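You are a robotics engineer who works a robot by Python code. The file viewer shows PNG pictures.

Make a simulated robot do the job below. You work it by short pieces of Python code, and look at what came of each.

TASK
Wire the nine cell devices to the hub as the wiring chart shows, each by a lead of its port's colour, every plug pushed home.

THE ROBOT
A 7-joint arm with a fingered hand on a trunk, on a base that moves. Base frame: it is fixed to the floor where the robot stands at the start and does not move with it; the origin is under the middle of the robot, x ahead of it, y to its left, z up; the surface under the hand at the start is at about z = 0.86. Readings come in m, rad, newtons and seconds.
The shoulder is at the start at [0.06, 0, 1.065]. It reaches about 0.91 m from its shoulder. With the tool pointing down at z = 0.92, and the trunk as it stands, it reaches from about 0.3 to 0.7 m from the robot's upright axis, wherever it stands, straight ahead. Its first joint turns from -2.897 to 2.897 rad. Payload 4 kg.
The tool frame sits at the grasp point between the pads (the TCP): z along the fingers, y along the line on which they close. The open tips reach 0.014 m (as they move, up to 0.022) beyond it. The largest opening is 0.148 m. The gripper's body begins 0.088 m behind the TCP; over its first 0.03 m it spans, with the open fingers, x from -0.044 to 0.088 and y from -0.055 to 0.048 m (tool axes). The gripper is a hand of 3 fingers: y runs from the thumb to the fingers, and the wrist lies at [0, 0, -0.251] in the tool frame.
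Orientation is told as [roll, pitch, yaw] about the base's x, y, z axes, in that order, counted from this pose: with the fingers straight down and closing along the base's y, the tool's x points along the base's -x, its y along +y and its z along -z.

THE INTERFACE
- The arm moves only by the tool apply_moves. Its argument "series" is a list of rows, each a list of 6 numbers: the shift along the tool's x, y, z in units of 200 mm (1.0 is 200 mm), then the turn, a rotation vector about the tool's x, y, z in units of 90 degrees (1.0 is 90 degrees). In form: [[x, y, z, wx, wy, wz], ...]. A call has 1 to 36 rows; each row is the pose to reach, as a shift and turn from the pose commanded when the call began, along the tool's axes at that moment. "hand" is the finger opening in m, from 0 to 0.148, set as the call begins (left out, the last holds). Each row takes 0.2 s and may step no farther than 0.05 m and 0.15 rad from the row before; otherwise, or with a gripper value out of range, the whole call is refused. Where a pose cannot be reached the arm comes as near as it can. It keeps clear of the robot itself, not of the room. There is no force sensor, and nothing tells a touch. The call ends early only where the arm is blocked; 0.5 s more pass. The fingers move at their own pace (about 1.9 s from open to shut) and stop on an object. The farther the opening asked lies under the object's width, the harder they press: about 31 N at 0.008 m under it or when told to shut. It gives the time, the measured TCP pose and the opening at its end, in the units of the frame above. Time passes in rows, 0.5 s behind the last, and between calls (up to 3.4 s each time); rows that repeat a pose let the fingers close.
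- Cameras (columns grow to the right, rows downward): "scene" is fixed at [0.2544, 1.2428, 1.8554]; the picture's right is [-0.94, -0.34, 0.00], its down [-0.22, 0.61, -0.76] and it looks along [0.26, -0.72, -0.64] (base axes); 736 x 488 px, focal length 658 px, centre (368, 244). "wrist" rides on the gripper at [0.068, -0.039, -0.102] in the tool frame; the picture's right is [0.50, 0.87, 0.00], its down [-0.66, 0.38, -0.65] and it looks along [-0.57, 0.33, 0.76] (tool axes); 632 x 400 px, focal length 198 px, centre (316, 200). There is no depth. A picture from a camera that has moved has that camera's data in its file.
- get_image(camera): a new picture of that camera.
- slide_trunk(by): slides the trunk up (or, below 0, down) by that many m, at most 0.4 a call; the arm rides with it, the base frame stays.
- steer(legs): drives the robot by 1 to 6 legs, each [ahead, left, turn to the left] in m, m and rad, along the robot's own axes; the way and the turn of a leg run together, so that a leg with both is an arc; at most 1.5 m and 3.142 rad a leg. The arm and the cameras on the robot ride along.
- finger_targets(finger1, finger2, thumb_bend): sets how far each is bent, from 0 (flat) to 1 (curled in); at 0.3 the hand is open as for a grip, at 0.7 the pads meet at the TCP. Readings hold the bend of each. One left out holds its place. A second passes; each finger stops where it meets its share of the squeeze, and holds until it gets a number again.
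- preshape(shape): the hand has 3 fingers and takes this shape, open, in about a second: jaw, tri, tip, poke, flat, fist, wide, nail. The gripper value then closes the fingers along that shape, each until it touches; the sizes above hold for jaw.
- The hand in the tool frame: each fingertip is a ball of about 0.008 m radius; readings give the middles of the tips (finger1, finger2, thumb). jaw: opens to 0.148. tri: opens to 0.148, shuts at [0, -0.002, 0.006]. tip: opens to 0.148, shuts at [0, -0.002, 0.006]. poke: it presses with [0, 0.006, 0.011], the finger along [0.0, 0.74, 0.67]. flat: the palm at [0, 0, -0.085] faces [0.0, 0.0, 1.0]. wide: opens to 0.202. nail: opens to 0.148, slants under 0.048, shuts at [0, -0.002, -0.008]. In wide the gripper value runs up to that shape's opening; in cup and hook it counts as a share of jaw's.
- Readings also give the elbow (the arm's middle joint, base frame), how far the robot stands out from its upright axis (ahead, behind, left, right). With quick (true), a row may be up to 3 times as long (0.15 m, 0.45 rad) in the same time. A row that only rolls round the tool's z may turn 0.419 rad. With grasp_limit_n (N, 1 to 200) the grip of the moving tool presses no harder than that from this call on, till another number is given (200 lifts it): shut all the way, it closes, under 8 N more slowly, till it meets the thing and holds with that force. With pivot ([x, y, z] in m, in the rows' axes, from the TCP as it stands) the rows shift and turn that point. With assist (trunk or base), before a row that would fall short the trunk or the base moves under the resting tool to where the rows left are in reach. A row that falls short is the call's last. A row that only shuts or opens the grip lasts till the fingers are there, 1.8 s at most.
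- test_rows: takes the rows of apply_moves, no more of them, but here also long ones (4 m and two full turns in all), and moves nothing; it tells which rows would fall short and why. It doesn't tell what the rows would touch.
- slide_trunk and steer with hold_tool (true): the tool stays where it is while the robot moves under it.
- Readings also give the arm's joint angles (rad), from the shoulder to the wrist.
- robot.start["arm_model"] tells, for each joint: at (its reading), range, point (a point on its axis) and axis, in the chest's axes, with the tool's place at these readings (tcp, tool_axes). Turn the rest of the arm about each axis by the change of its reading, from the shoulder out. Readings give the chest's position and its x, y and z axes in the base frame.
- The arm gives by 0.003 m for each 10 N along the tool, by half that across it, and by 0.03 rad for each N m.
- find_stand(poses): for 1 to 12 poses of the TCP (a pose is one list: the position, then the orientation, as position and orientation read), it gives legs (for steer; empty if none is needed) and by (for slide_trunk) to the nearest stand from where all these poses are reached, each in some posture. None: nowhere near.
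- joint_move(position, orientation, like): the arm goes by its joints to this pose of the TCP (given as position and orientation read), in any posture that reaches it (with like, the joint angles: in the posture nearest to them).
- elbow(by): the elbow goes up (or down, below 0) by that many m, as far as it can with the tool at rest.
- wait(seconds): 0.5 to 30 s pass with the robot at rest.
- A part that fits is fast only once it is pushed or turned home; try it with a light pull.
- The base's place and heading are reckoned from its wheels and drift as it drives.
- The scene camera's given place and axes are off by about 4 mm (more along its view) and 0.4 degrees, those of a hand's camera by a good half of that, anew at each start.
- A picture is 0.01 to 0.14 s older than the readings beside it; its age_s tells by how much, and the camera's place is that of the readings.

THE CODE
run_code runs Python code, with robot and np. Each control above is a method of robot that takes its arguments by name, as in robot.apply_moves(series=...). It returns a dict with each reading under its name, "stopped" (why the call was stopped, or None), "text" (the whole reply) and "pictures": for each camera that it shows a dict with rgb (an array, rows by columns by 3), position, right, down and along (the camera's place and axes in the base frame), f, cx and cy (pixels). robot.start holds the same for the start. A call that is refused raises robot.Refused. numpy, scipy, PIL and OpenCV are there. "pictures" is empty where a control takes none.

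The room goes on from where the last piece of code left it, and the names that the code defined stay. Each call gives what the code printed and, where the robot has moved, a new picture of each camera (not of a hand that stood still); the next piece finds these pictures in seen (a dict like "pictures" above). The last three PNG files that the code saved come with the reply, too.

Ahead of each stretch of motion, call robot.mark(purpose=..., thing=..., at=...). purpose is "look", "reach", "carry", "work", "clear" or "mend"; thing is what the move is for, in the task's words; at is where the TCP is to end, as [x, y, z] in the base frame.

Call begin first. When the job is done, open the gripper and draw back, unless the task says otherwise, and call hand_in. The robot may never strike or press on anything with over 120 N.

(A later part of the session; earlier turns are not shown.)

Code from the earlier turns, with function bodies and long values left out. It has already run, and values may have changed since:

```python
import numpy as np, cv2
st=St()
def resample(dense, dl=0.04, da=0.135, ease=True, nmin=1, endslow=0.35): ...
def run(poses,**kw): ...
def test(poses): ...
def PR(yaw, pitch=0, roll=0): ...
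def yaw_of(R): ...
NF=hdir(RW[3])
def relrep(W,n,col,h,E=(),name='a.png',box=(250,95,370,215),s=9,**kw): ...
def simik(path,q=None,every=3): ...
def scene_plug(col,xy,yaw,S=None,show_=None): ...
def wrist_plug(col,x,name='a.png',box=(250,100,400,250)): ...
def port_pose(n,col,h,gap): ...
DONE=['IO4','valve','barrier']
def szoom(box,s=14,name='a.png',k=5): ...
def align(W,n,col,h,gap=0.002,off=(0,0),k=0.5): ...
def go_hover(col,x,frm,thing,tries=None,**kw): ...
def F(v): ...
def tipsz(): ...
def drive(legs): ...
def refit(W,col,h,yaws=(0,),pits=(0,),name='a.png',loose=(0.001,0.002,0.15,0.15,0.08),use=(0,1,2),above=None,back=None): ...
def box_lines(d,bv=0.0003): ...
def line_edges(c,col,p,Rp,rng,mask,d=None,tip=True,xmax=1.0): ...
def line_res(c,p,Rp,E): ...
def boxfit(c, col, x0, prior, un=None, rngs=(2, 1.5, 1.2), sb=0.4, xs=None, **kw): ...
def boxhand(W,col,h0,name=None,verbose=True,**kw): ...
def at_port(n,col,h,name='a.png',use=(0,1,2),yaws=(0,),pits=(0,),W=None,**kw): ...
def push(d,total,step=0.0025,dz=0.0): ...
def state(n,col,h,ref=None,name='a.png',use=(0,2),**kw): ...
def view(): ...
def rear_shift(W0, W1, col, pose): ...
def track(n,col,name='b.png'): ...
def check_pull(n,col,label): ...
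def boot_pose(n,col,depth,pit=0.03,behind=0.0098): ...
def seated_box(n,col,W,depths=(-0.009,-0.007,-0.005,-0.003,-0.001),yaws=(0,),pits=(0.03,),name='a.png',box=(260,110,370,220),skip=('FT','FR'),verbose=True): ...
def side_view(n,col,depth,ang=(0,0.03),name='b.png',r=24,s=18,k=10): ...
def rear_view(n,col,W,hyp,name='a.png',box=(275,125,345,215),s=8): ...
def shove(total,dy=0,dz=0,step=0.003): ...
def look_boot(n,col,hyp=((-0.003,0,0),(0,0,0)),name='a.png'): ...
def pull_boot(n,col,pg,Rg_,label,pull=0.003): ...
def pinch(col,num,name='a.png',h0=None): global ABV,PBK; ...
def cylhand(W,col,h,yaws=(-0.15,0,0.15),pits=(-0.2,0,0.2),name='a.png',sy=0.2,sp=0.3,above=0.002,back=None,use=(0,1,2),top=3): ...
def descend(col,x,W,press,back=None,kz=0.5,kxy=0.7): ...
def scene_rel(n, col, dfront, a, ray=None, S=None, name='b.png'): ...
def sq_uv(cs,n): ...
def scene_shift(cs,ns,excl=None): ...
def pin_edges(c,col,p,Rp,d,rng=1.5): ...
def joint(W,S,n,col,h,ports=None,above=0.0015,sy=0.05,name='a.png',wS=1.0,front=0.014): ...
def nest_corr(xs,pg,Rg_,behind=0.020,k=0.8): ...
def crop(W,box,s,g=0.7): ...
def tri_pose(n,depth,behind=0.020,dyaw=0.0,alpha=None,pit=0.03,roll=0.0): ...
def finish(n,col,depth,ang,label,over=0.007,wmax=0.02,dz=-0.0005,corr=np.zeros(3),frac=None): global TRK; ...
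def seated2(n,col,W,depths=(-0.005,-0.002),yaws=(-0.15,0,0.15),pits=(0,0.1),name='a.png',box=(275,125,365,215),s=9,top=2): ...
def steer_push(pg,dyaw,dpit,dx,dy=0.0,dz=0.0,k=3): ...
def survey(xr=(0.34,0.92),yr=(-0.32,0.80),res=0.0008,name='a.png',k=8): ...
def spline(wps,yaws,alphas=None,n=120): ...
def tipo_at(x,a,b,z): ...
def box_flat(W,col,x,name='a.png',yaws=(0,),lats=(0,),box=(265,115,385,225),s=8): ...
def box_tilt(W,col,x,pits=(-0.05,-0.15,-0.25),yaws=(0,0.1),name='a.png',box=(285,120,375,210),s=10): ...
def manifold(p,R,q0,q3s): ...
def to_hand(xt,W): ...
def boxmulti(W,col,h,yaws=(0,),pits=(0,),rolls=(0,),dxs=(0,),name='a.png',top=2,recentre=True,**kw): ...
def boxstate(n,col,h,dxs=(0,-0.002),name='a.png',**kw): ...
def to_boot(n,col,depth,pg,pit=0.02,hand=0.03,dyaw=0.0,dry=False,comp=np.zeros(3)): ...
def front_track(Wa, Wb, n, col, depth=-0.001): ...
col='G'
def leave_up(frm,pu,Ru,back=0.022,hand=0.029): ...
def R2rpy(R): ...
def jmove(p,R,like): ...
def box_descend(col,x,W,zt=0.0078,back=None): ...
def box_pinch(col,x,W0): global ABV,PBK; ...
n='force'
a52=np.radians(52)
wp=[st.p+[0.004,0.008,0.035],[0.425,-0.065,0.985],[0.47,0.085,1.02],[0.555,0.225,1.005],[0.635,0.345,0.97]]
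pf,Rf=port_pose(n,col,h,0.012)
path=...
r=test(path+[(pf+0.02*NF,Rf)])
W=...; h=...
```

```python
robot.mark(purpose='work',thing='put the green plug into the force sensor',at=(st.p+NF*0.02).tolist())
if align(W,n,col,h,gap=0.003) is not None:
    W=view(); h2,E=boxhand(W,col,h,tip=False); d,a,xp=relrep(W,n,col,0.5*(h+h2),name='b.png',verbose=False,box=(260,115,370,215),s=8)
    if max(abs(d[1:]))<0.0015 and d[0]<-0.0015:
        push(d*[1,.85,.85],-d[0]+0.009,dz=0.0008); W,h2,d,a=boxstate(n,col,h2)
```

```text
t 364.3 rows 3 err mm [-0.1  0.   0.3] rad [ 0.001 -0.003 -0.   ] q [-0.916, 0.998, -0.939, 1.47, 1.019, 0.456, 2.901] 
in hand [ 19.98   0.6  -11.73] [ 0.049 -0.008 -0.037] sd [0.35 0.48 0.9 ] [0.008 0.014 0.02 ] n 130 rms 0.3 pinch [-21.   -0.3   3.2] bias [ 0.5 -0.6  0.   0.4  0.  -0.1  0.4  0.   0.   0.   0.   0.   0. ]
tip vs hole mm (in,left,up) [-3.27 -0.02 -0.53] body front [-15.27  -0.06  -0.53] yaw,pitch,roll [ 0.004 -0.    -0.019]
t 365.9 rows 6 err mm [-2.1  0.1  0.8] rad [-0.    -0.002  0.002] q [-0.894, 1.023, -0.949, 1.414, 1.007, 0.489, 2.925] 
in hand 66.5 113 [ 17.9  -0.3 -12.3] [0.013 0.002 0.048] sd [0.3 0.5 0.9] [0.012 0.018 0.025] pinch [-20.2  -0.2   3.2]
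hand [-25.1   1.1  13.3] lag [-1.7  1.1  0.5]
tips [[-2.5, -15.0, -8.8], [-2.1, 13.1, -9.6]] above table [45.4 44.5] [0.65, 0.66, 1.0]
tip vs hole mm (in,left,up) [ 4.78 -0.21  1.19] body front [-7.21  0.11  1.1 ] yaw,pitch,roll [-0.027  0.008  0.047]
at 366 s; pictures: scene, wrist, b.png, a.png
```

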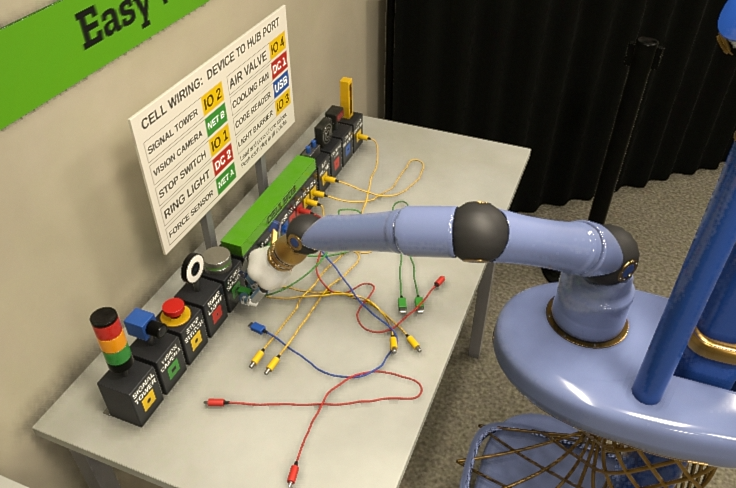

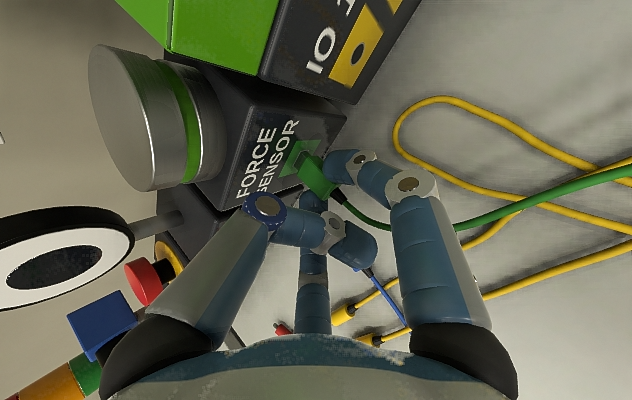

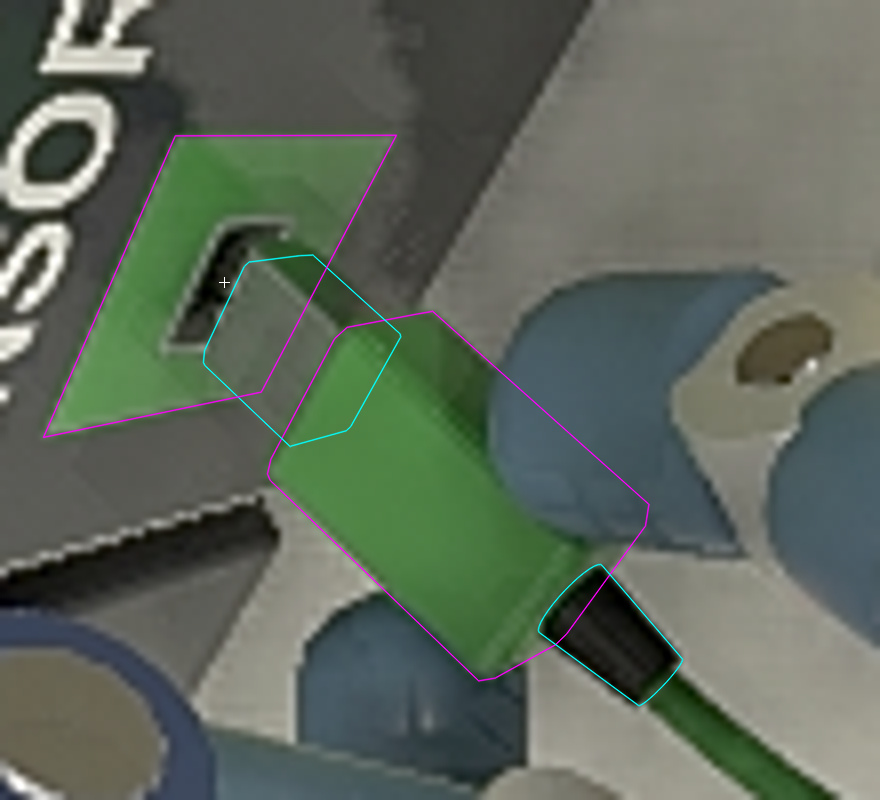

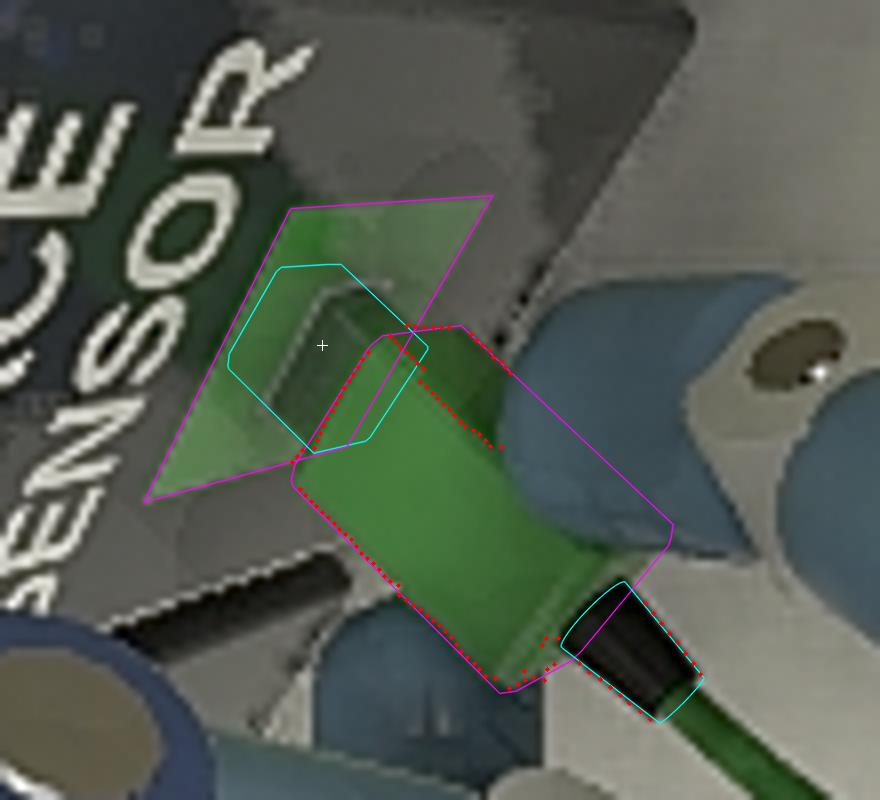

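```python
print(col,n,h2.round(4),d.round(4),a.round(3)); print(st.last['bend'],st.last['joint angles'])
W,h3,d,a=boxstate(n,col,h2)
```

```text
G force [ 0.0179 -0.0003 -0.0123  0.0127  0.0021  0.048 ] [ 0.0048 -0.0002  0.0012] [-0.027  0.008  0.047]
[0.65, 0.66, 1.0] [-0.894, 1.023, -0.949, 1.414, 1.007, 0.489, 2.925]
in hand 67.9 112 [ 17.9  -0.3 -12.4] [0.011 0.003 0.033] sd [0.3 0.5 0.9] [0.011 0.017 0.021] pinch [-20.2  -0.3   3.3]
hand [-25.1   1.1  13.4] lag [-1.7  1.1  0.5]
tips [[-2.5, -15.0, -8.8], [-2.1, 13.1, -9.6]] above table [45.4 44.5] [0.65, 0.66, 1.0]
tip vs hole mm (in,left,up) [ 4.78 -0.22  1.17] body front [-7.21  0.12  1.06] yaw,pitch,roll [-0.028  0.009  0.031]
at 366 s; pictures: a.png
```

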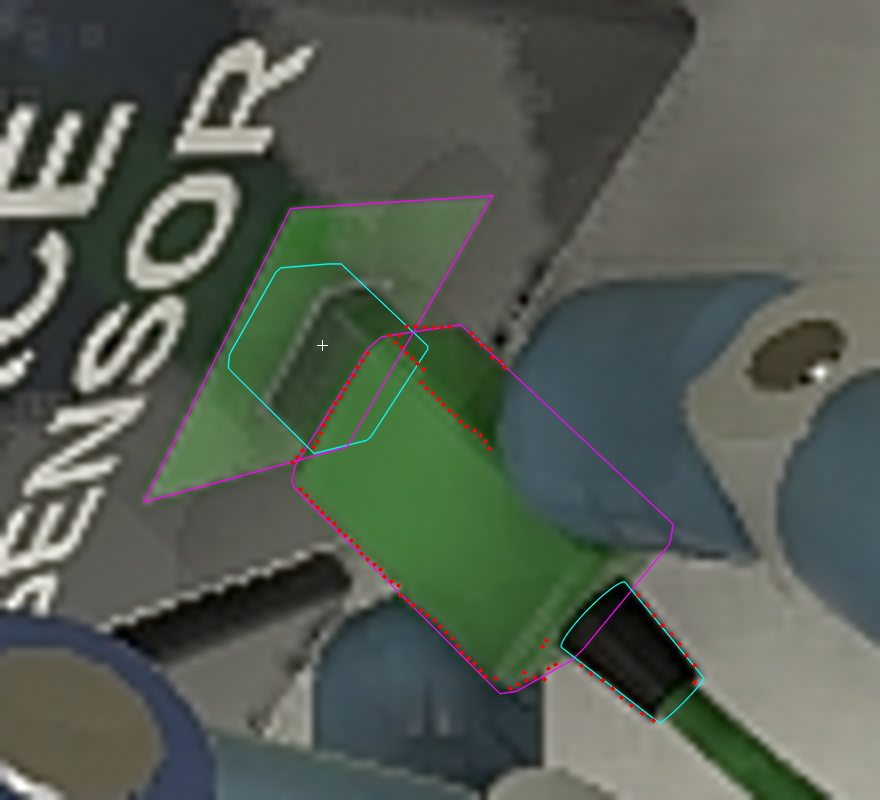

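```python
robot.mark(purpose='work',thing='push the green plug into the force sensor port',at=(st.p+0.004*NF).tolist())
shove(0.0045,0,-0.0003,step=0.0023)
W,h3,d,a=boxstate(n,col,h3)
```

```text
t 366.7 rows 2 err mm [-0.7  0.7  0.4] rad [-0.002 -0.002  0.002] q [-0.883, 1.035, -0.951, 1.389, 1.005, 0.497, 2.934] 
in hand 60.2 102 [ 14.2  -0.1 -13.2] [ 0.027 -0.001 -0.009] sd [0.3 0.5 0.9] [0.011 0.018 0.022] pinch [-16.3  -0.2   3.9]
hand [-20.    0.8  13.3] lag [-1.1  0.8  0.8]
tips [[-2.2, -14.4, -9.4], [-2.1, 13.0, -9.1]] above table [44.1 44.3] [0.66, 0.66, 1.0]
tip vs hole mm (in,left,up) [ 6.24 -0.06  0.37] body front [-5.76  0.11  0.28] yaw,pitch,roll [-0.014  0.008 -0.012]
at 367 s; pictures: scene, wrist, a.png
```

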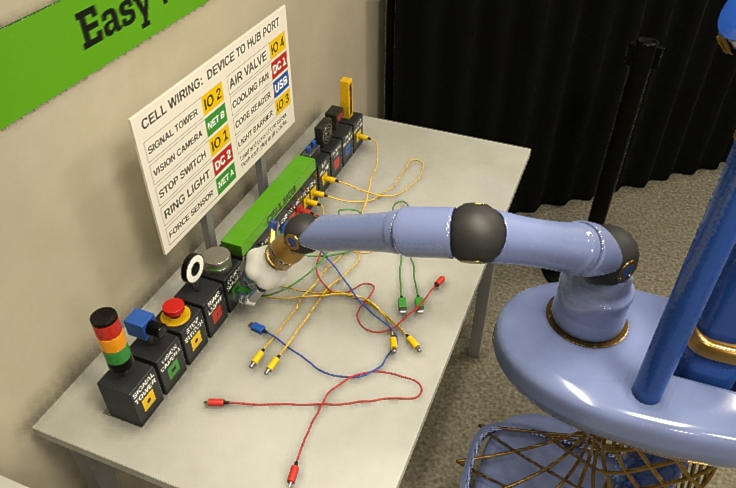

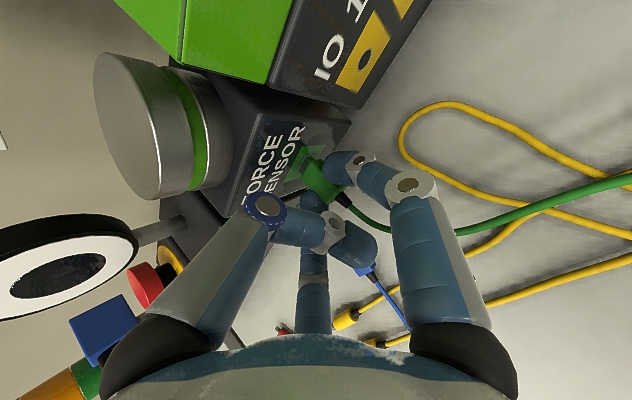

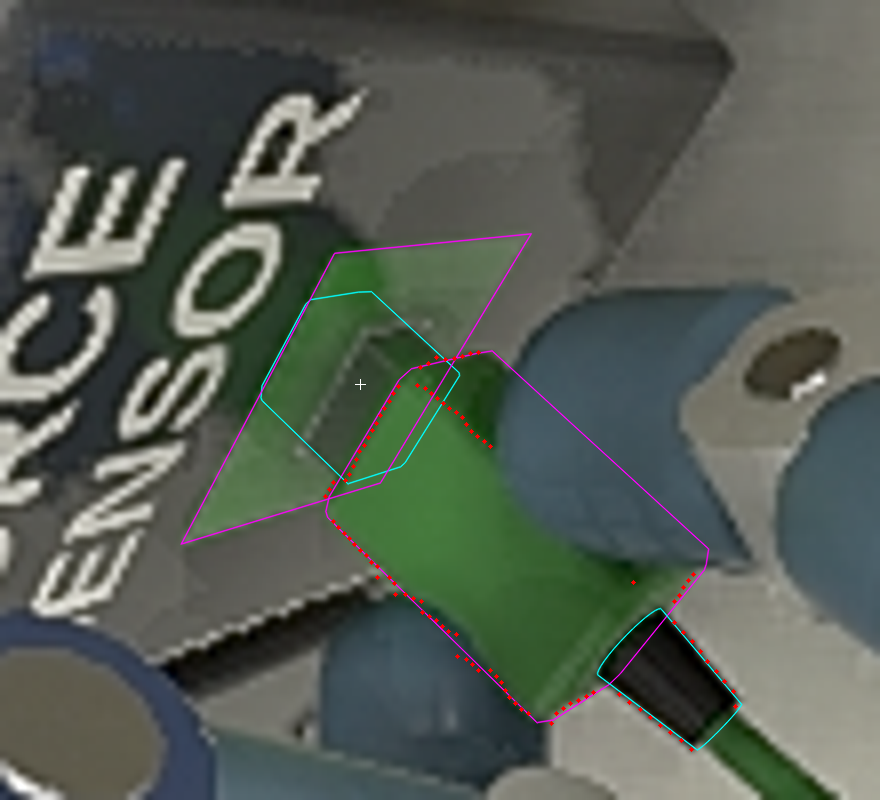

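```python
robot.mark(purpose='work',thing='shift the grip to the boot of the green plug',at=(st.p-0.03*NF).tolist())
st.last=robot.finger_targets(finger1=0.622,finger2=0.622)
xs,pg,Rg_=seated2(n,col,view(),depths=(-0.006,-0.004))
to_boot(n,col,xs[0],pg,dry=True)
```

```text
force front -5.3 yaw,pitch [-0.014  0.065] sd 0.2 [0.013 0.023] n 90 score 64.8
force front -5.3 yaw,pitch [-0.016  0.064] sd 0.2 [0.014 0.023] n 90 score 64.2
every row is in reach
fingertips at the last pose, as now bent (base frame): [[0.814, 0.393, 0.889], [0.815, 0.435, 0.889], [0.768, 0.416, 0.884]]
0 [-0.91  1.   -0.95  1.45  1.01  0.47  2.91] 0.0
2 [-0.84  0.82 -0.65  1.68  1.01  0.03  2.75] 0.0
4 [-0.6   0.77 -0.24  1.84  0.68 -0.54  2.92] 0.0
6 [-0.42  0.86  0.01  1.89  0.55 -0.96  2.92] 0.0
8 [-0.41  0.88  0.01  1.86  0.54 -0.96  2.92] 0.0
at 368 s; pictures: scene, wrist, a.png
```

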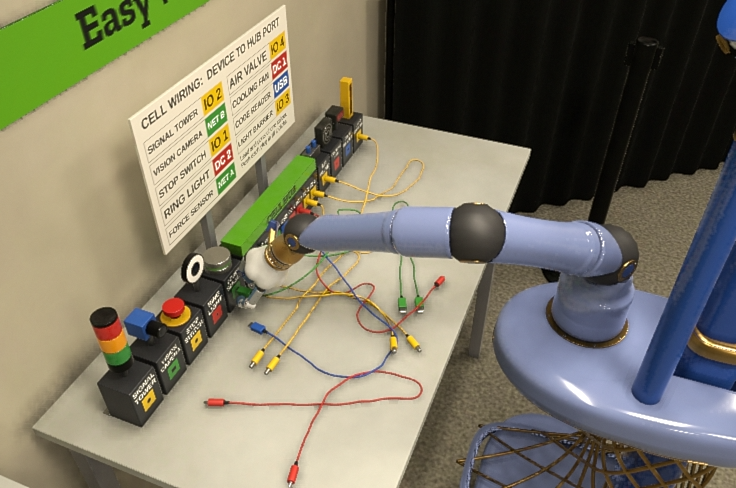

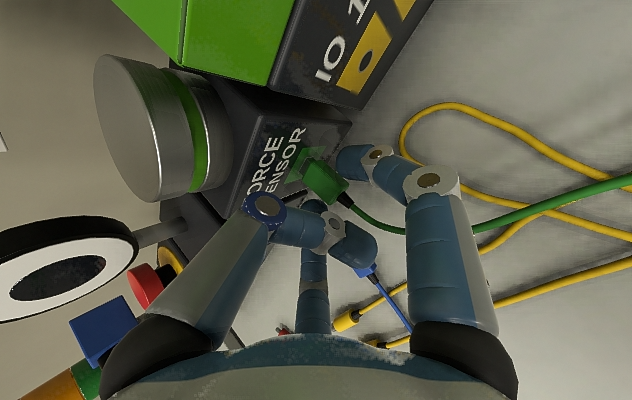

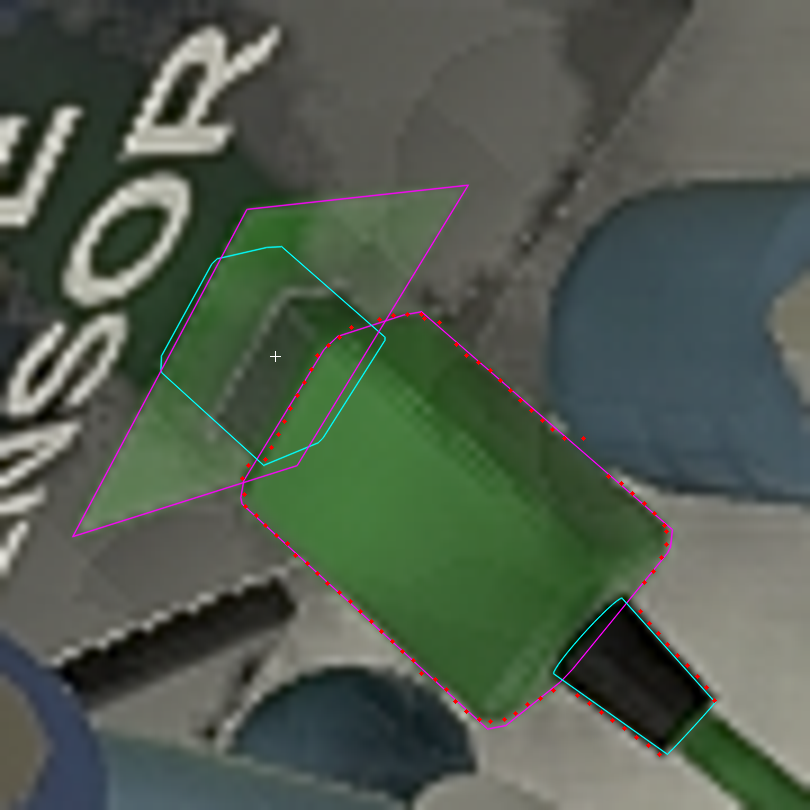

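```python
depth=xs[0]
to_boot(n,col,depth,pg)
W,pg,Rg_=look_boot(n,col,hyp=((depth,0,0.05),(0,0,0)))
```

```text
every row is in reach
fingertips at the last pose, as now bent (base frame): [[0.814, 0.393, 0.889], [0.815, 0.435, 0.889], [0.768, 0.416, 0.884]]
t 369.8 rows 9 err mm [1.5 1.6 0.2] rad [-0.004  0.002 -0.   ] q [-0.323, 0.888, 0.124, 1.85, 0.536, -0.988, 2.84] 
tips vs port [[-44.0, -19.5, -11.7], [-43.9, 21.3, -12.0], [-34.3, 0.7, 23.0]] [0.62, 0.62, 0.62] 0.0304
hand [-46.1   0.8   1.5] lag [2.4 1.4 0.9]
at 370 s; pictures: scene, wrist, a.png
```

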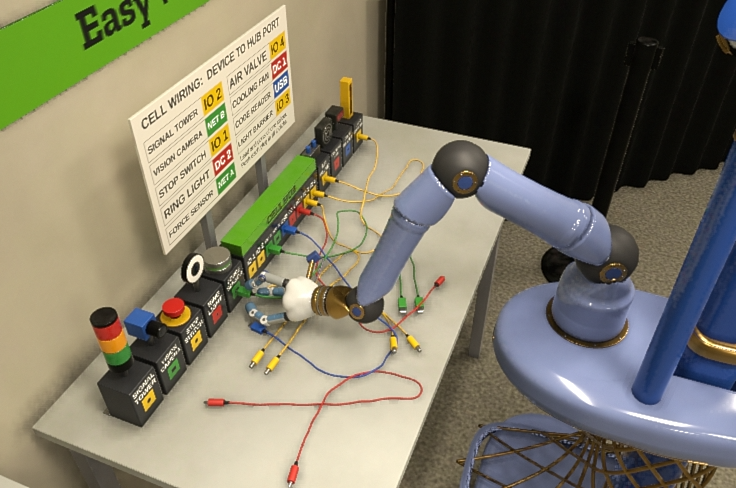

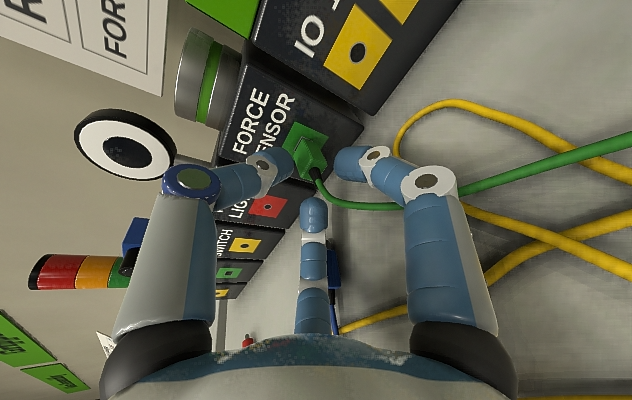

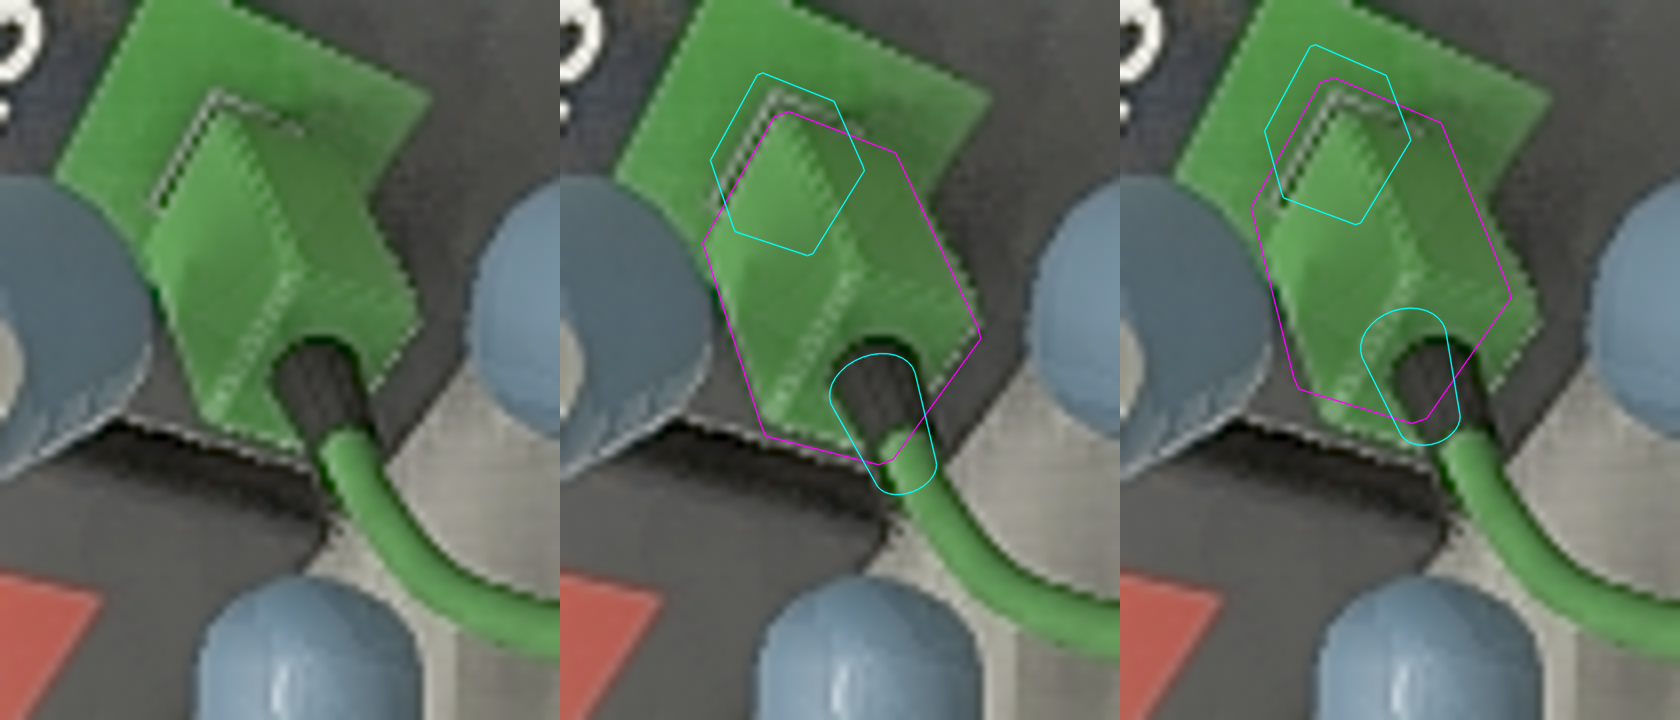

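```python
robot.mark(purpose='work',thing='push the green plug home in the force sensor',at=(st.p+0.014*NF).tolist())
run([(st.p,st.R)],hand=0.0)
Wa,pg,Rg_=look_boot(n,col,hyp=((depth,0,0.03),(0,0,0)))
```

```text
t 371.3 rows 1 err mm [0.9 1.2 0.2] rad [-0.004  0.005  0.004] q [-0.323, 0.887, 0.122, 1.854, 0.534, -0.988, 2.843] 
tips vs port [[-42.7, -9.7, -5.1], [-41.7, 6.7, -3.2], [-40.1, 1.8, 6.7]] [0.68, 0.7, 0.69] 0.0034
hand [-46.7   1.4   1.2] lag [1.8 1.9 0.7]
at 371 s; pictures: scene, wrist, a.png
```

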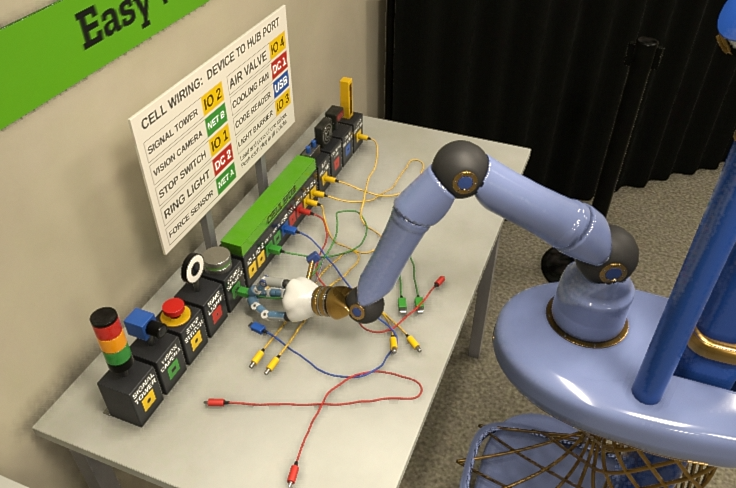

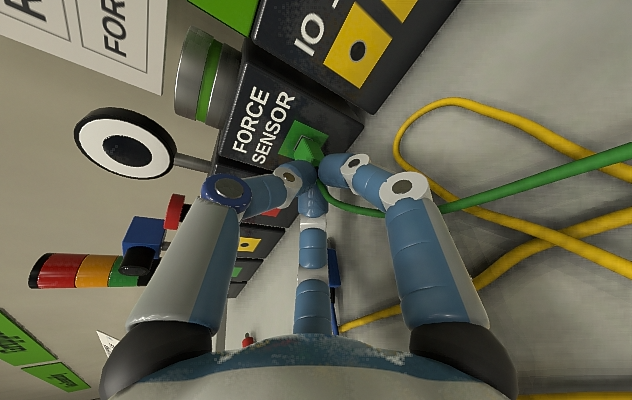

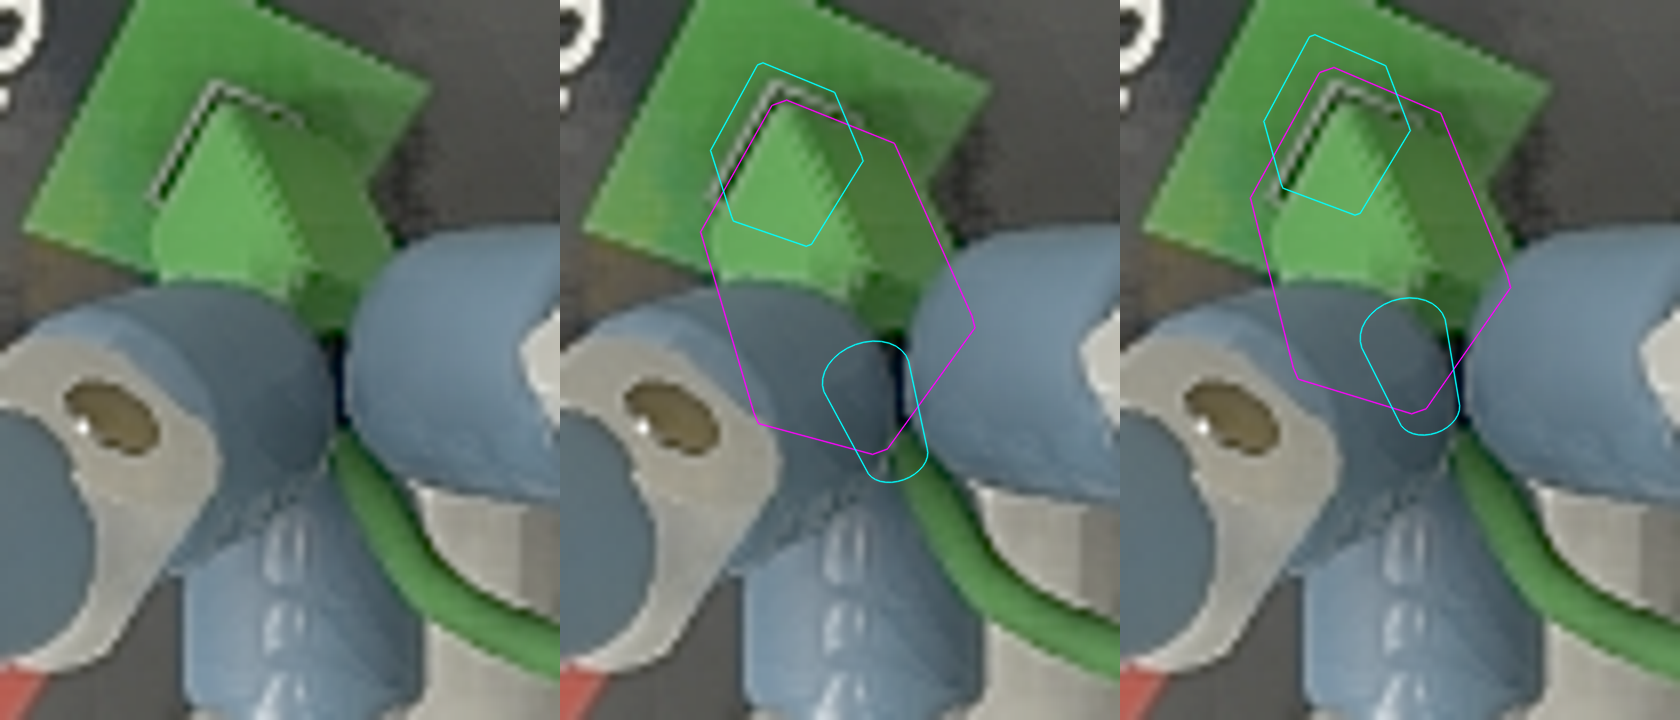

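```python
shove(0.0155,0.0,0.002)
Wb,pg,Rg_=look_boot(n,col,hyp=((-0.003,0,0.0),(0,0,0)))
print(front_track(Wa,Wb,n,col,-0.003))
```

```text
t 373.1 rows 6 err mm [-7.1  3.   1.8] rad [-0.004  0.005  0.004] q [-0.267, 0.901, 0.19, 1.824, 0.531, -0.988, 2.784] 
tips vs port [[-36.5, -7.2, -3.5], [-36.3, 7.7, -0.4], [-34.1, 2.2, 8.4]] [0.68, 0.71, 0.71] 0.003
hand [-40.5   2.2   3.7] lag [-7.5  2.8  1.2]
[-5.15, -0.73]
at 373 s; pictures: scene, wrist, a.png
```

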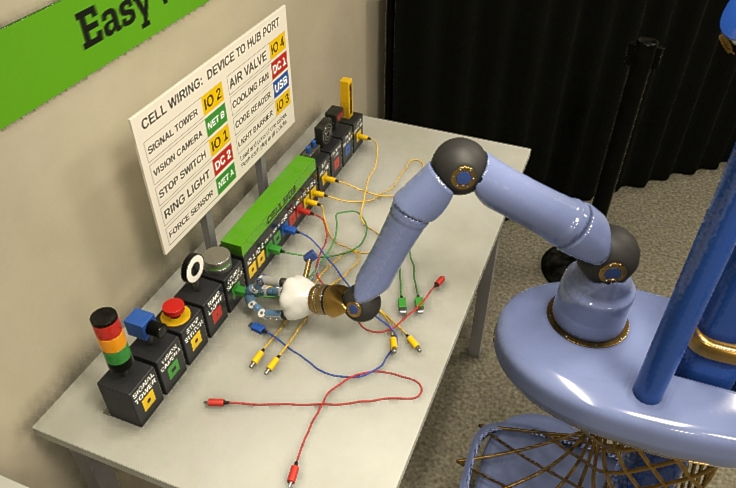

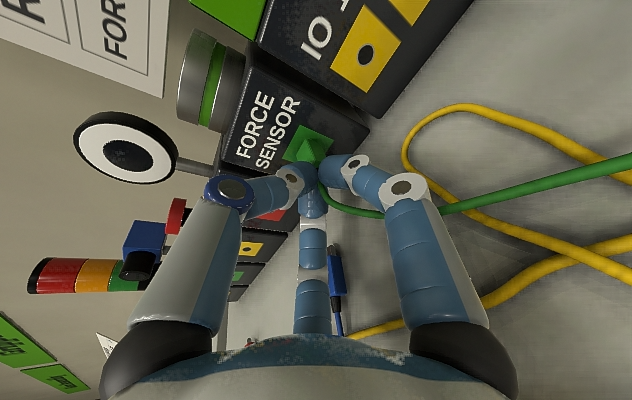

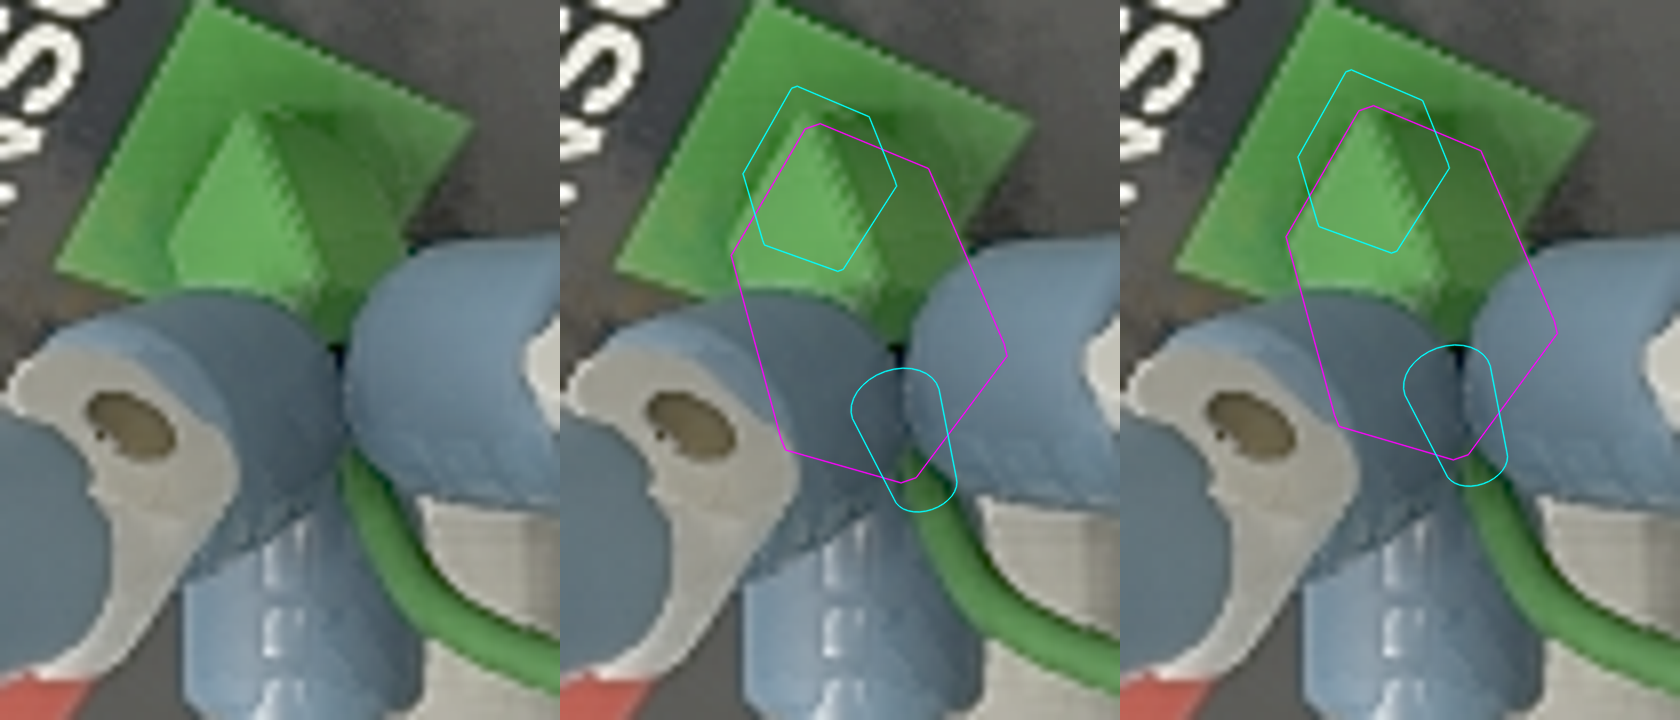

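```python
Wc,pg,Rg_=pull_boot(n,col,pg,Rg_,'the force sensor',0.0055)
print(front_track(Wb,Wc,n,col,-0.001))
```

```text
t 374.0 rows 2 err mm [ 4.  -1.1  0.7] rad [-0.004 -0.002  0.002] q [-0.265, 0.895, 0.192, 1.841, 0.527, -1.005, 2.791] 
tips vs port [[-38.0, -9.1, -1.9], [-37.8, 5.1, 3.4], [-35.2, 0.8, 8.8]] [0.69, 0.72, 0.71] 0.0025
hand [-41.6   0.7   4.1] lag [ 4.4 -0.1  1. ]
[-0.73, -0.8]
at 374 s; pictures: scene, wrist, a.png
```

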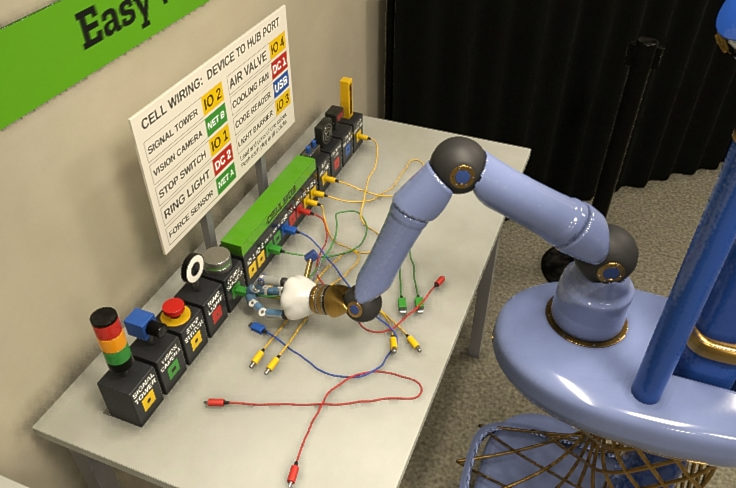

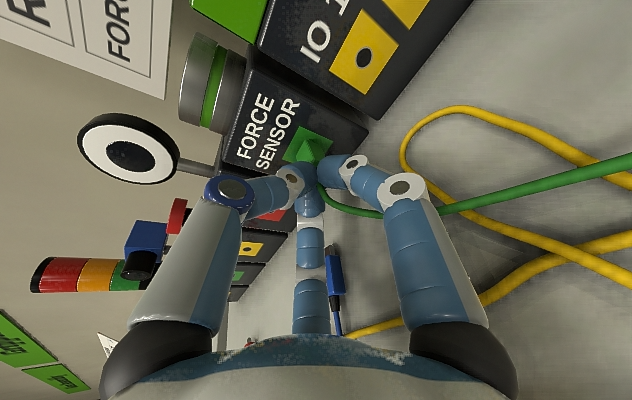

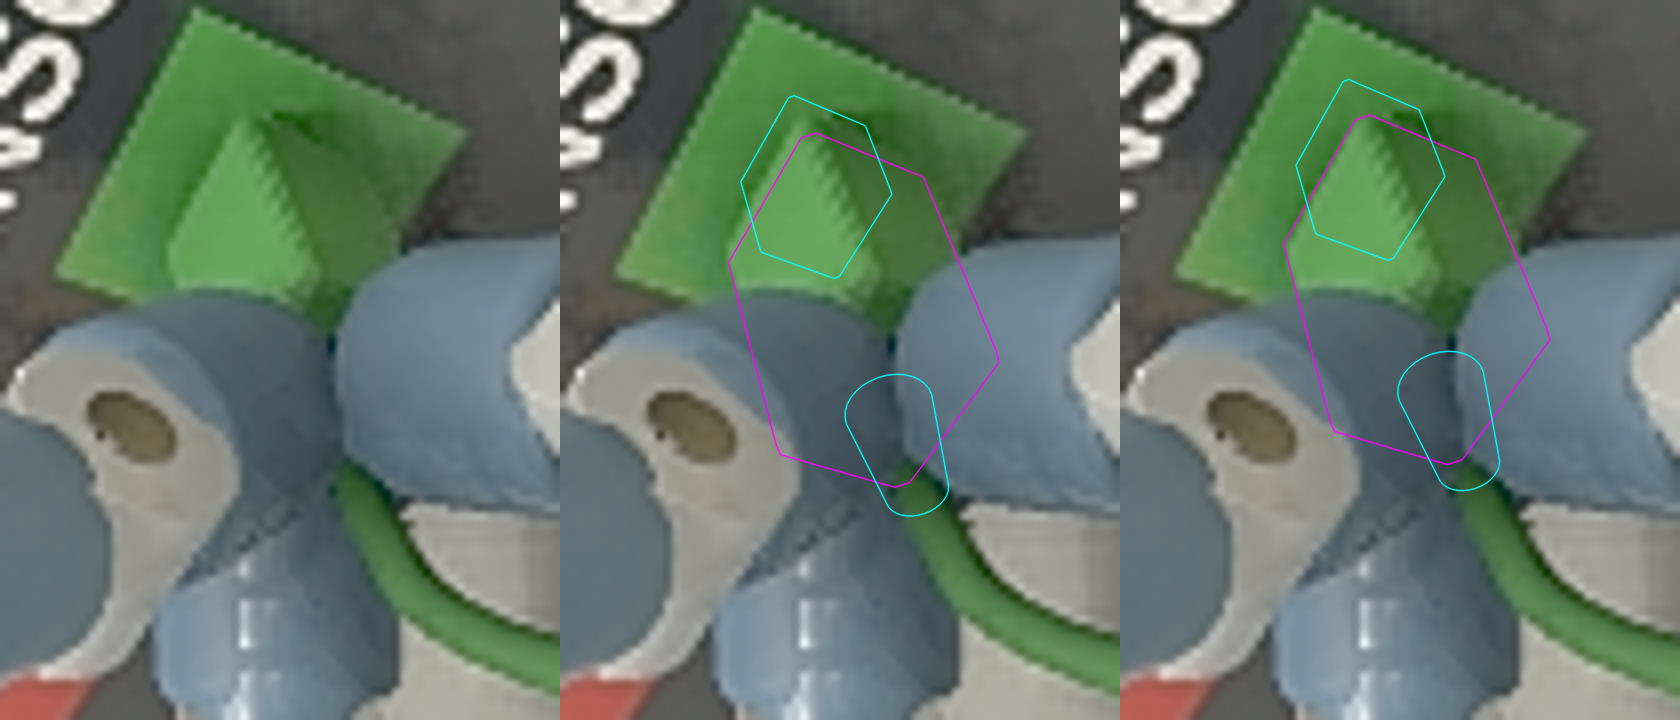

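```python
DONE.append('force')
```

```text
at 374 s; pictures: none, as the robot has not moved
```

```python
S=survey()
szoom((180,180,470,420),5,'b.png')
```

```text
at 374 s; pictures: a.png, b.png
```

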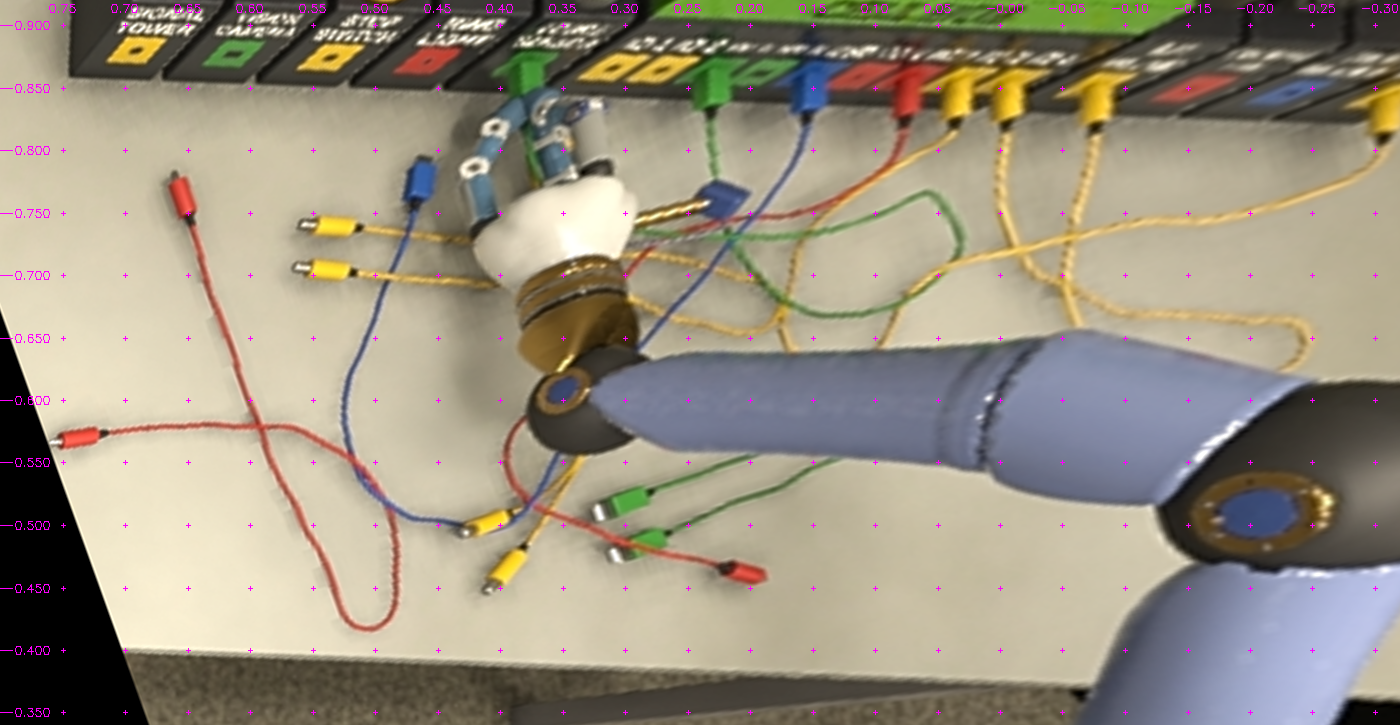

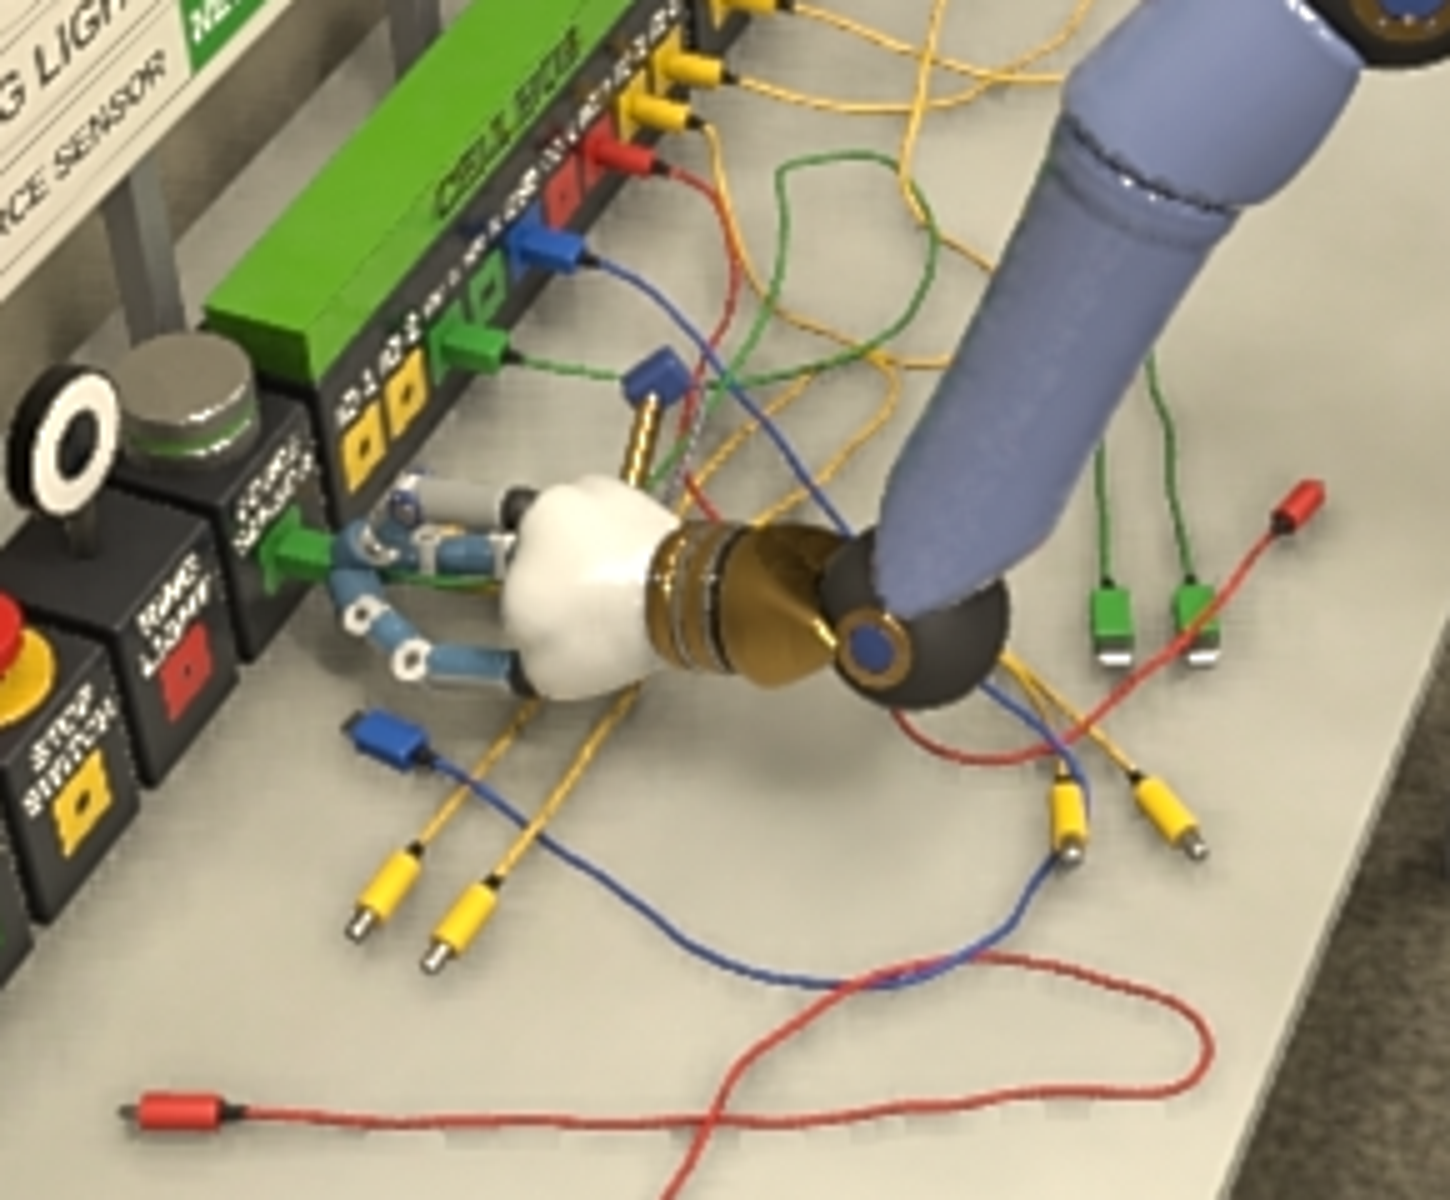

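```python
col='Y'; n='IO1'
xb=scene_plug('Y',(0.704,0.553),1.5,S=S)+[.001,.002,0]; xa=scene_plug('Y',(0.739,0.55),1.52,S=S)+[.001,.002,0]
x=xb
ok=go_hover(col,x,'force sensor','yellow plug for hub port IO 1')
if ok:
    x,W=wrist_plug(col,x); xa,_=wrist_plug(col,xa,name='b.png',box=(280,60,430,210)); print(((xa[:2]-x[:2])@PR(x[2])[:2,:2]*1e3).round(1))
```

```text
scene plug [0.7043 0.5554 1.4438] 0.187
scene plug [0.7387 0.5509 1.4647] 0.191
t 375.7 rows 3 err mm [-0.3 -0.8 -0. ] rad [-0.003  0.005  0.002] q [-0.222, 0.869, 0.269, 1.929, 0.529, -1.077, 2.768] 
t 379.1 rows 15 err mm [-1.4 -0.3  0.8] rad [0.001 0.002 0.003] q [0.173, 0.911, 0.665, 1.428, 0.229, 0.684, 1.74] 
vs cmd: cam [-1.4  1.1 -0.9] [-0.0003 -0.0003 -0.    ] read [-1.2  0.   0.3] [ 0.0011  0.0019 -0.0006] fk [-0.8 -0.8  0.8] [-0.0006  0.002  -0.0012]
wrist plug [0.7032 0.5577 1.4281] 0.141 edges [0.7033 0.5571 1.4325] 65 0.31
vs cmd: cam [-1.4  1.1 -0.9] [-0.0003 -0.0003 -0.    ] read [-1.2  0.   0.3] [ 0.0011  0.0019 -0.0006] fk [-0.8 -0.8  0.8] [-0.0006  0.002  -0.0012]
wrist plug [0.7376 0.5523 1.5054] 0.15 edges [0.7377 0.5525 1.5044] 91 0.29
[ -0.2 -34.8]
at 380 s; pictures: scene, wrist, a.png, b.png
```

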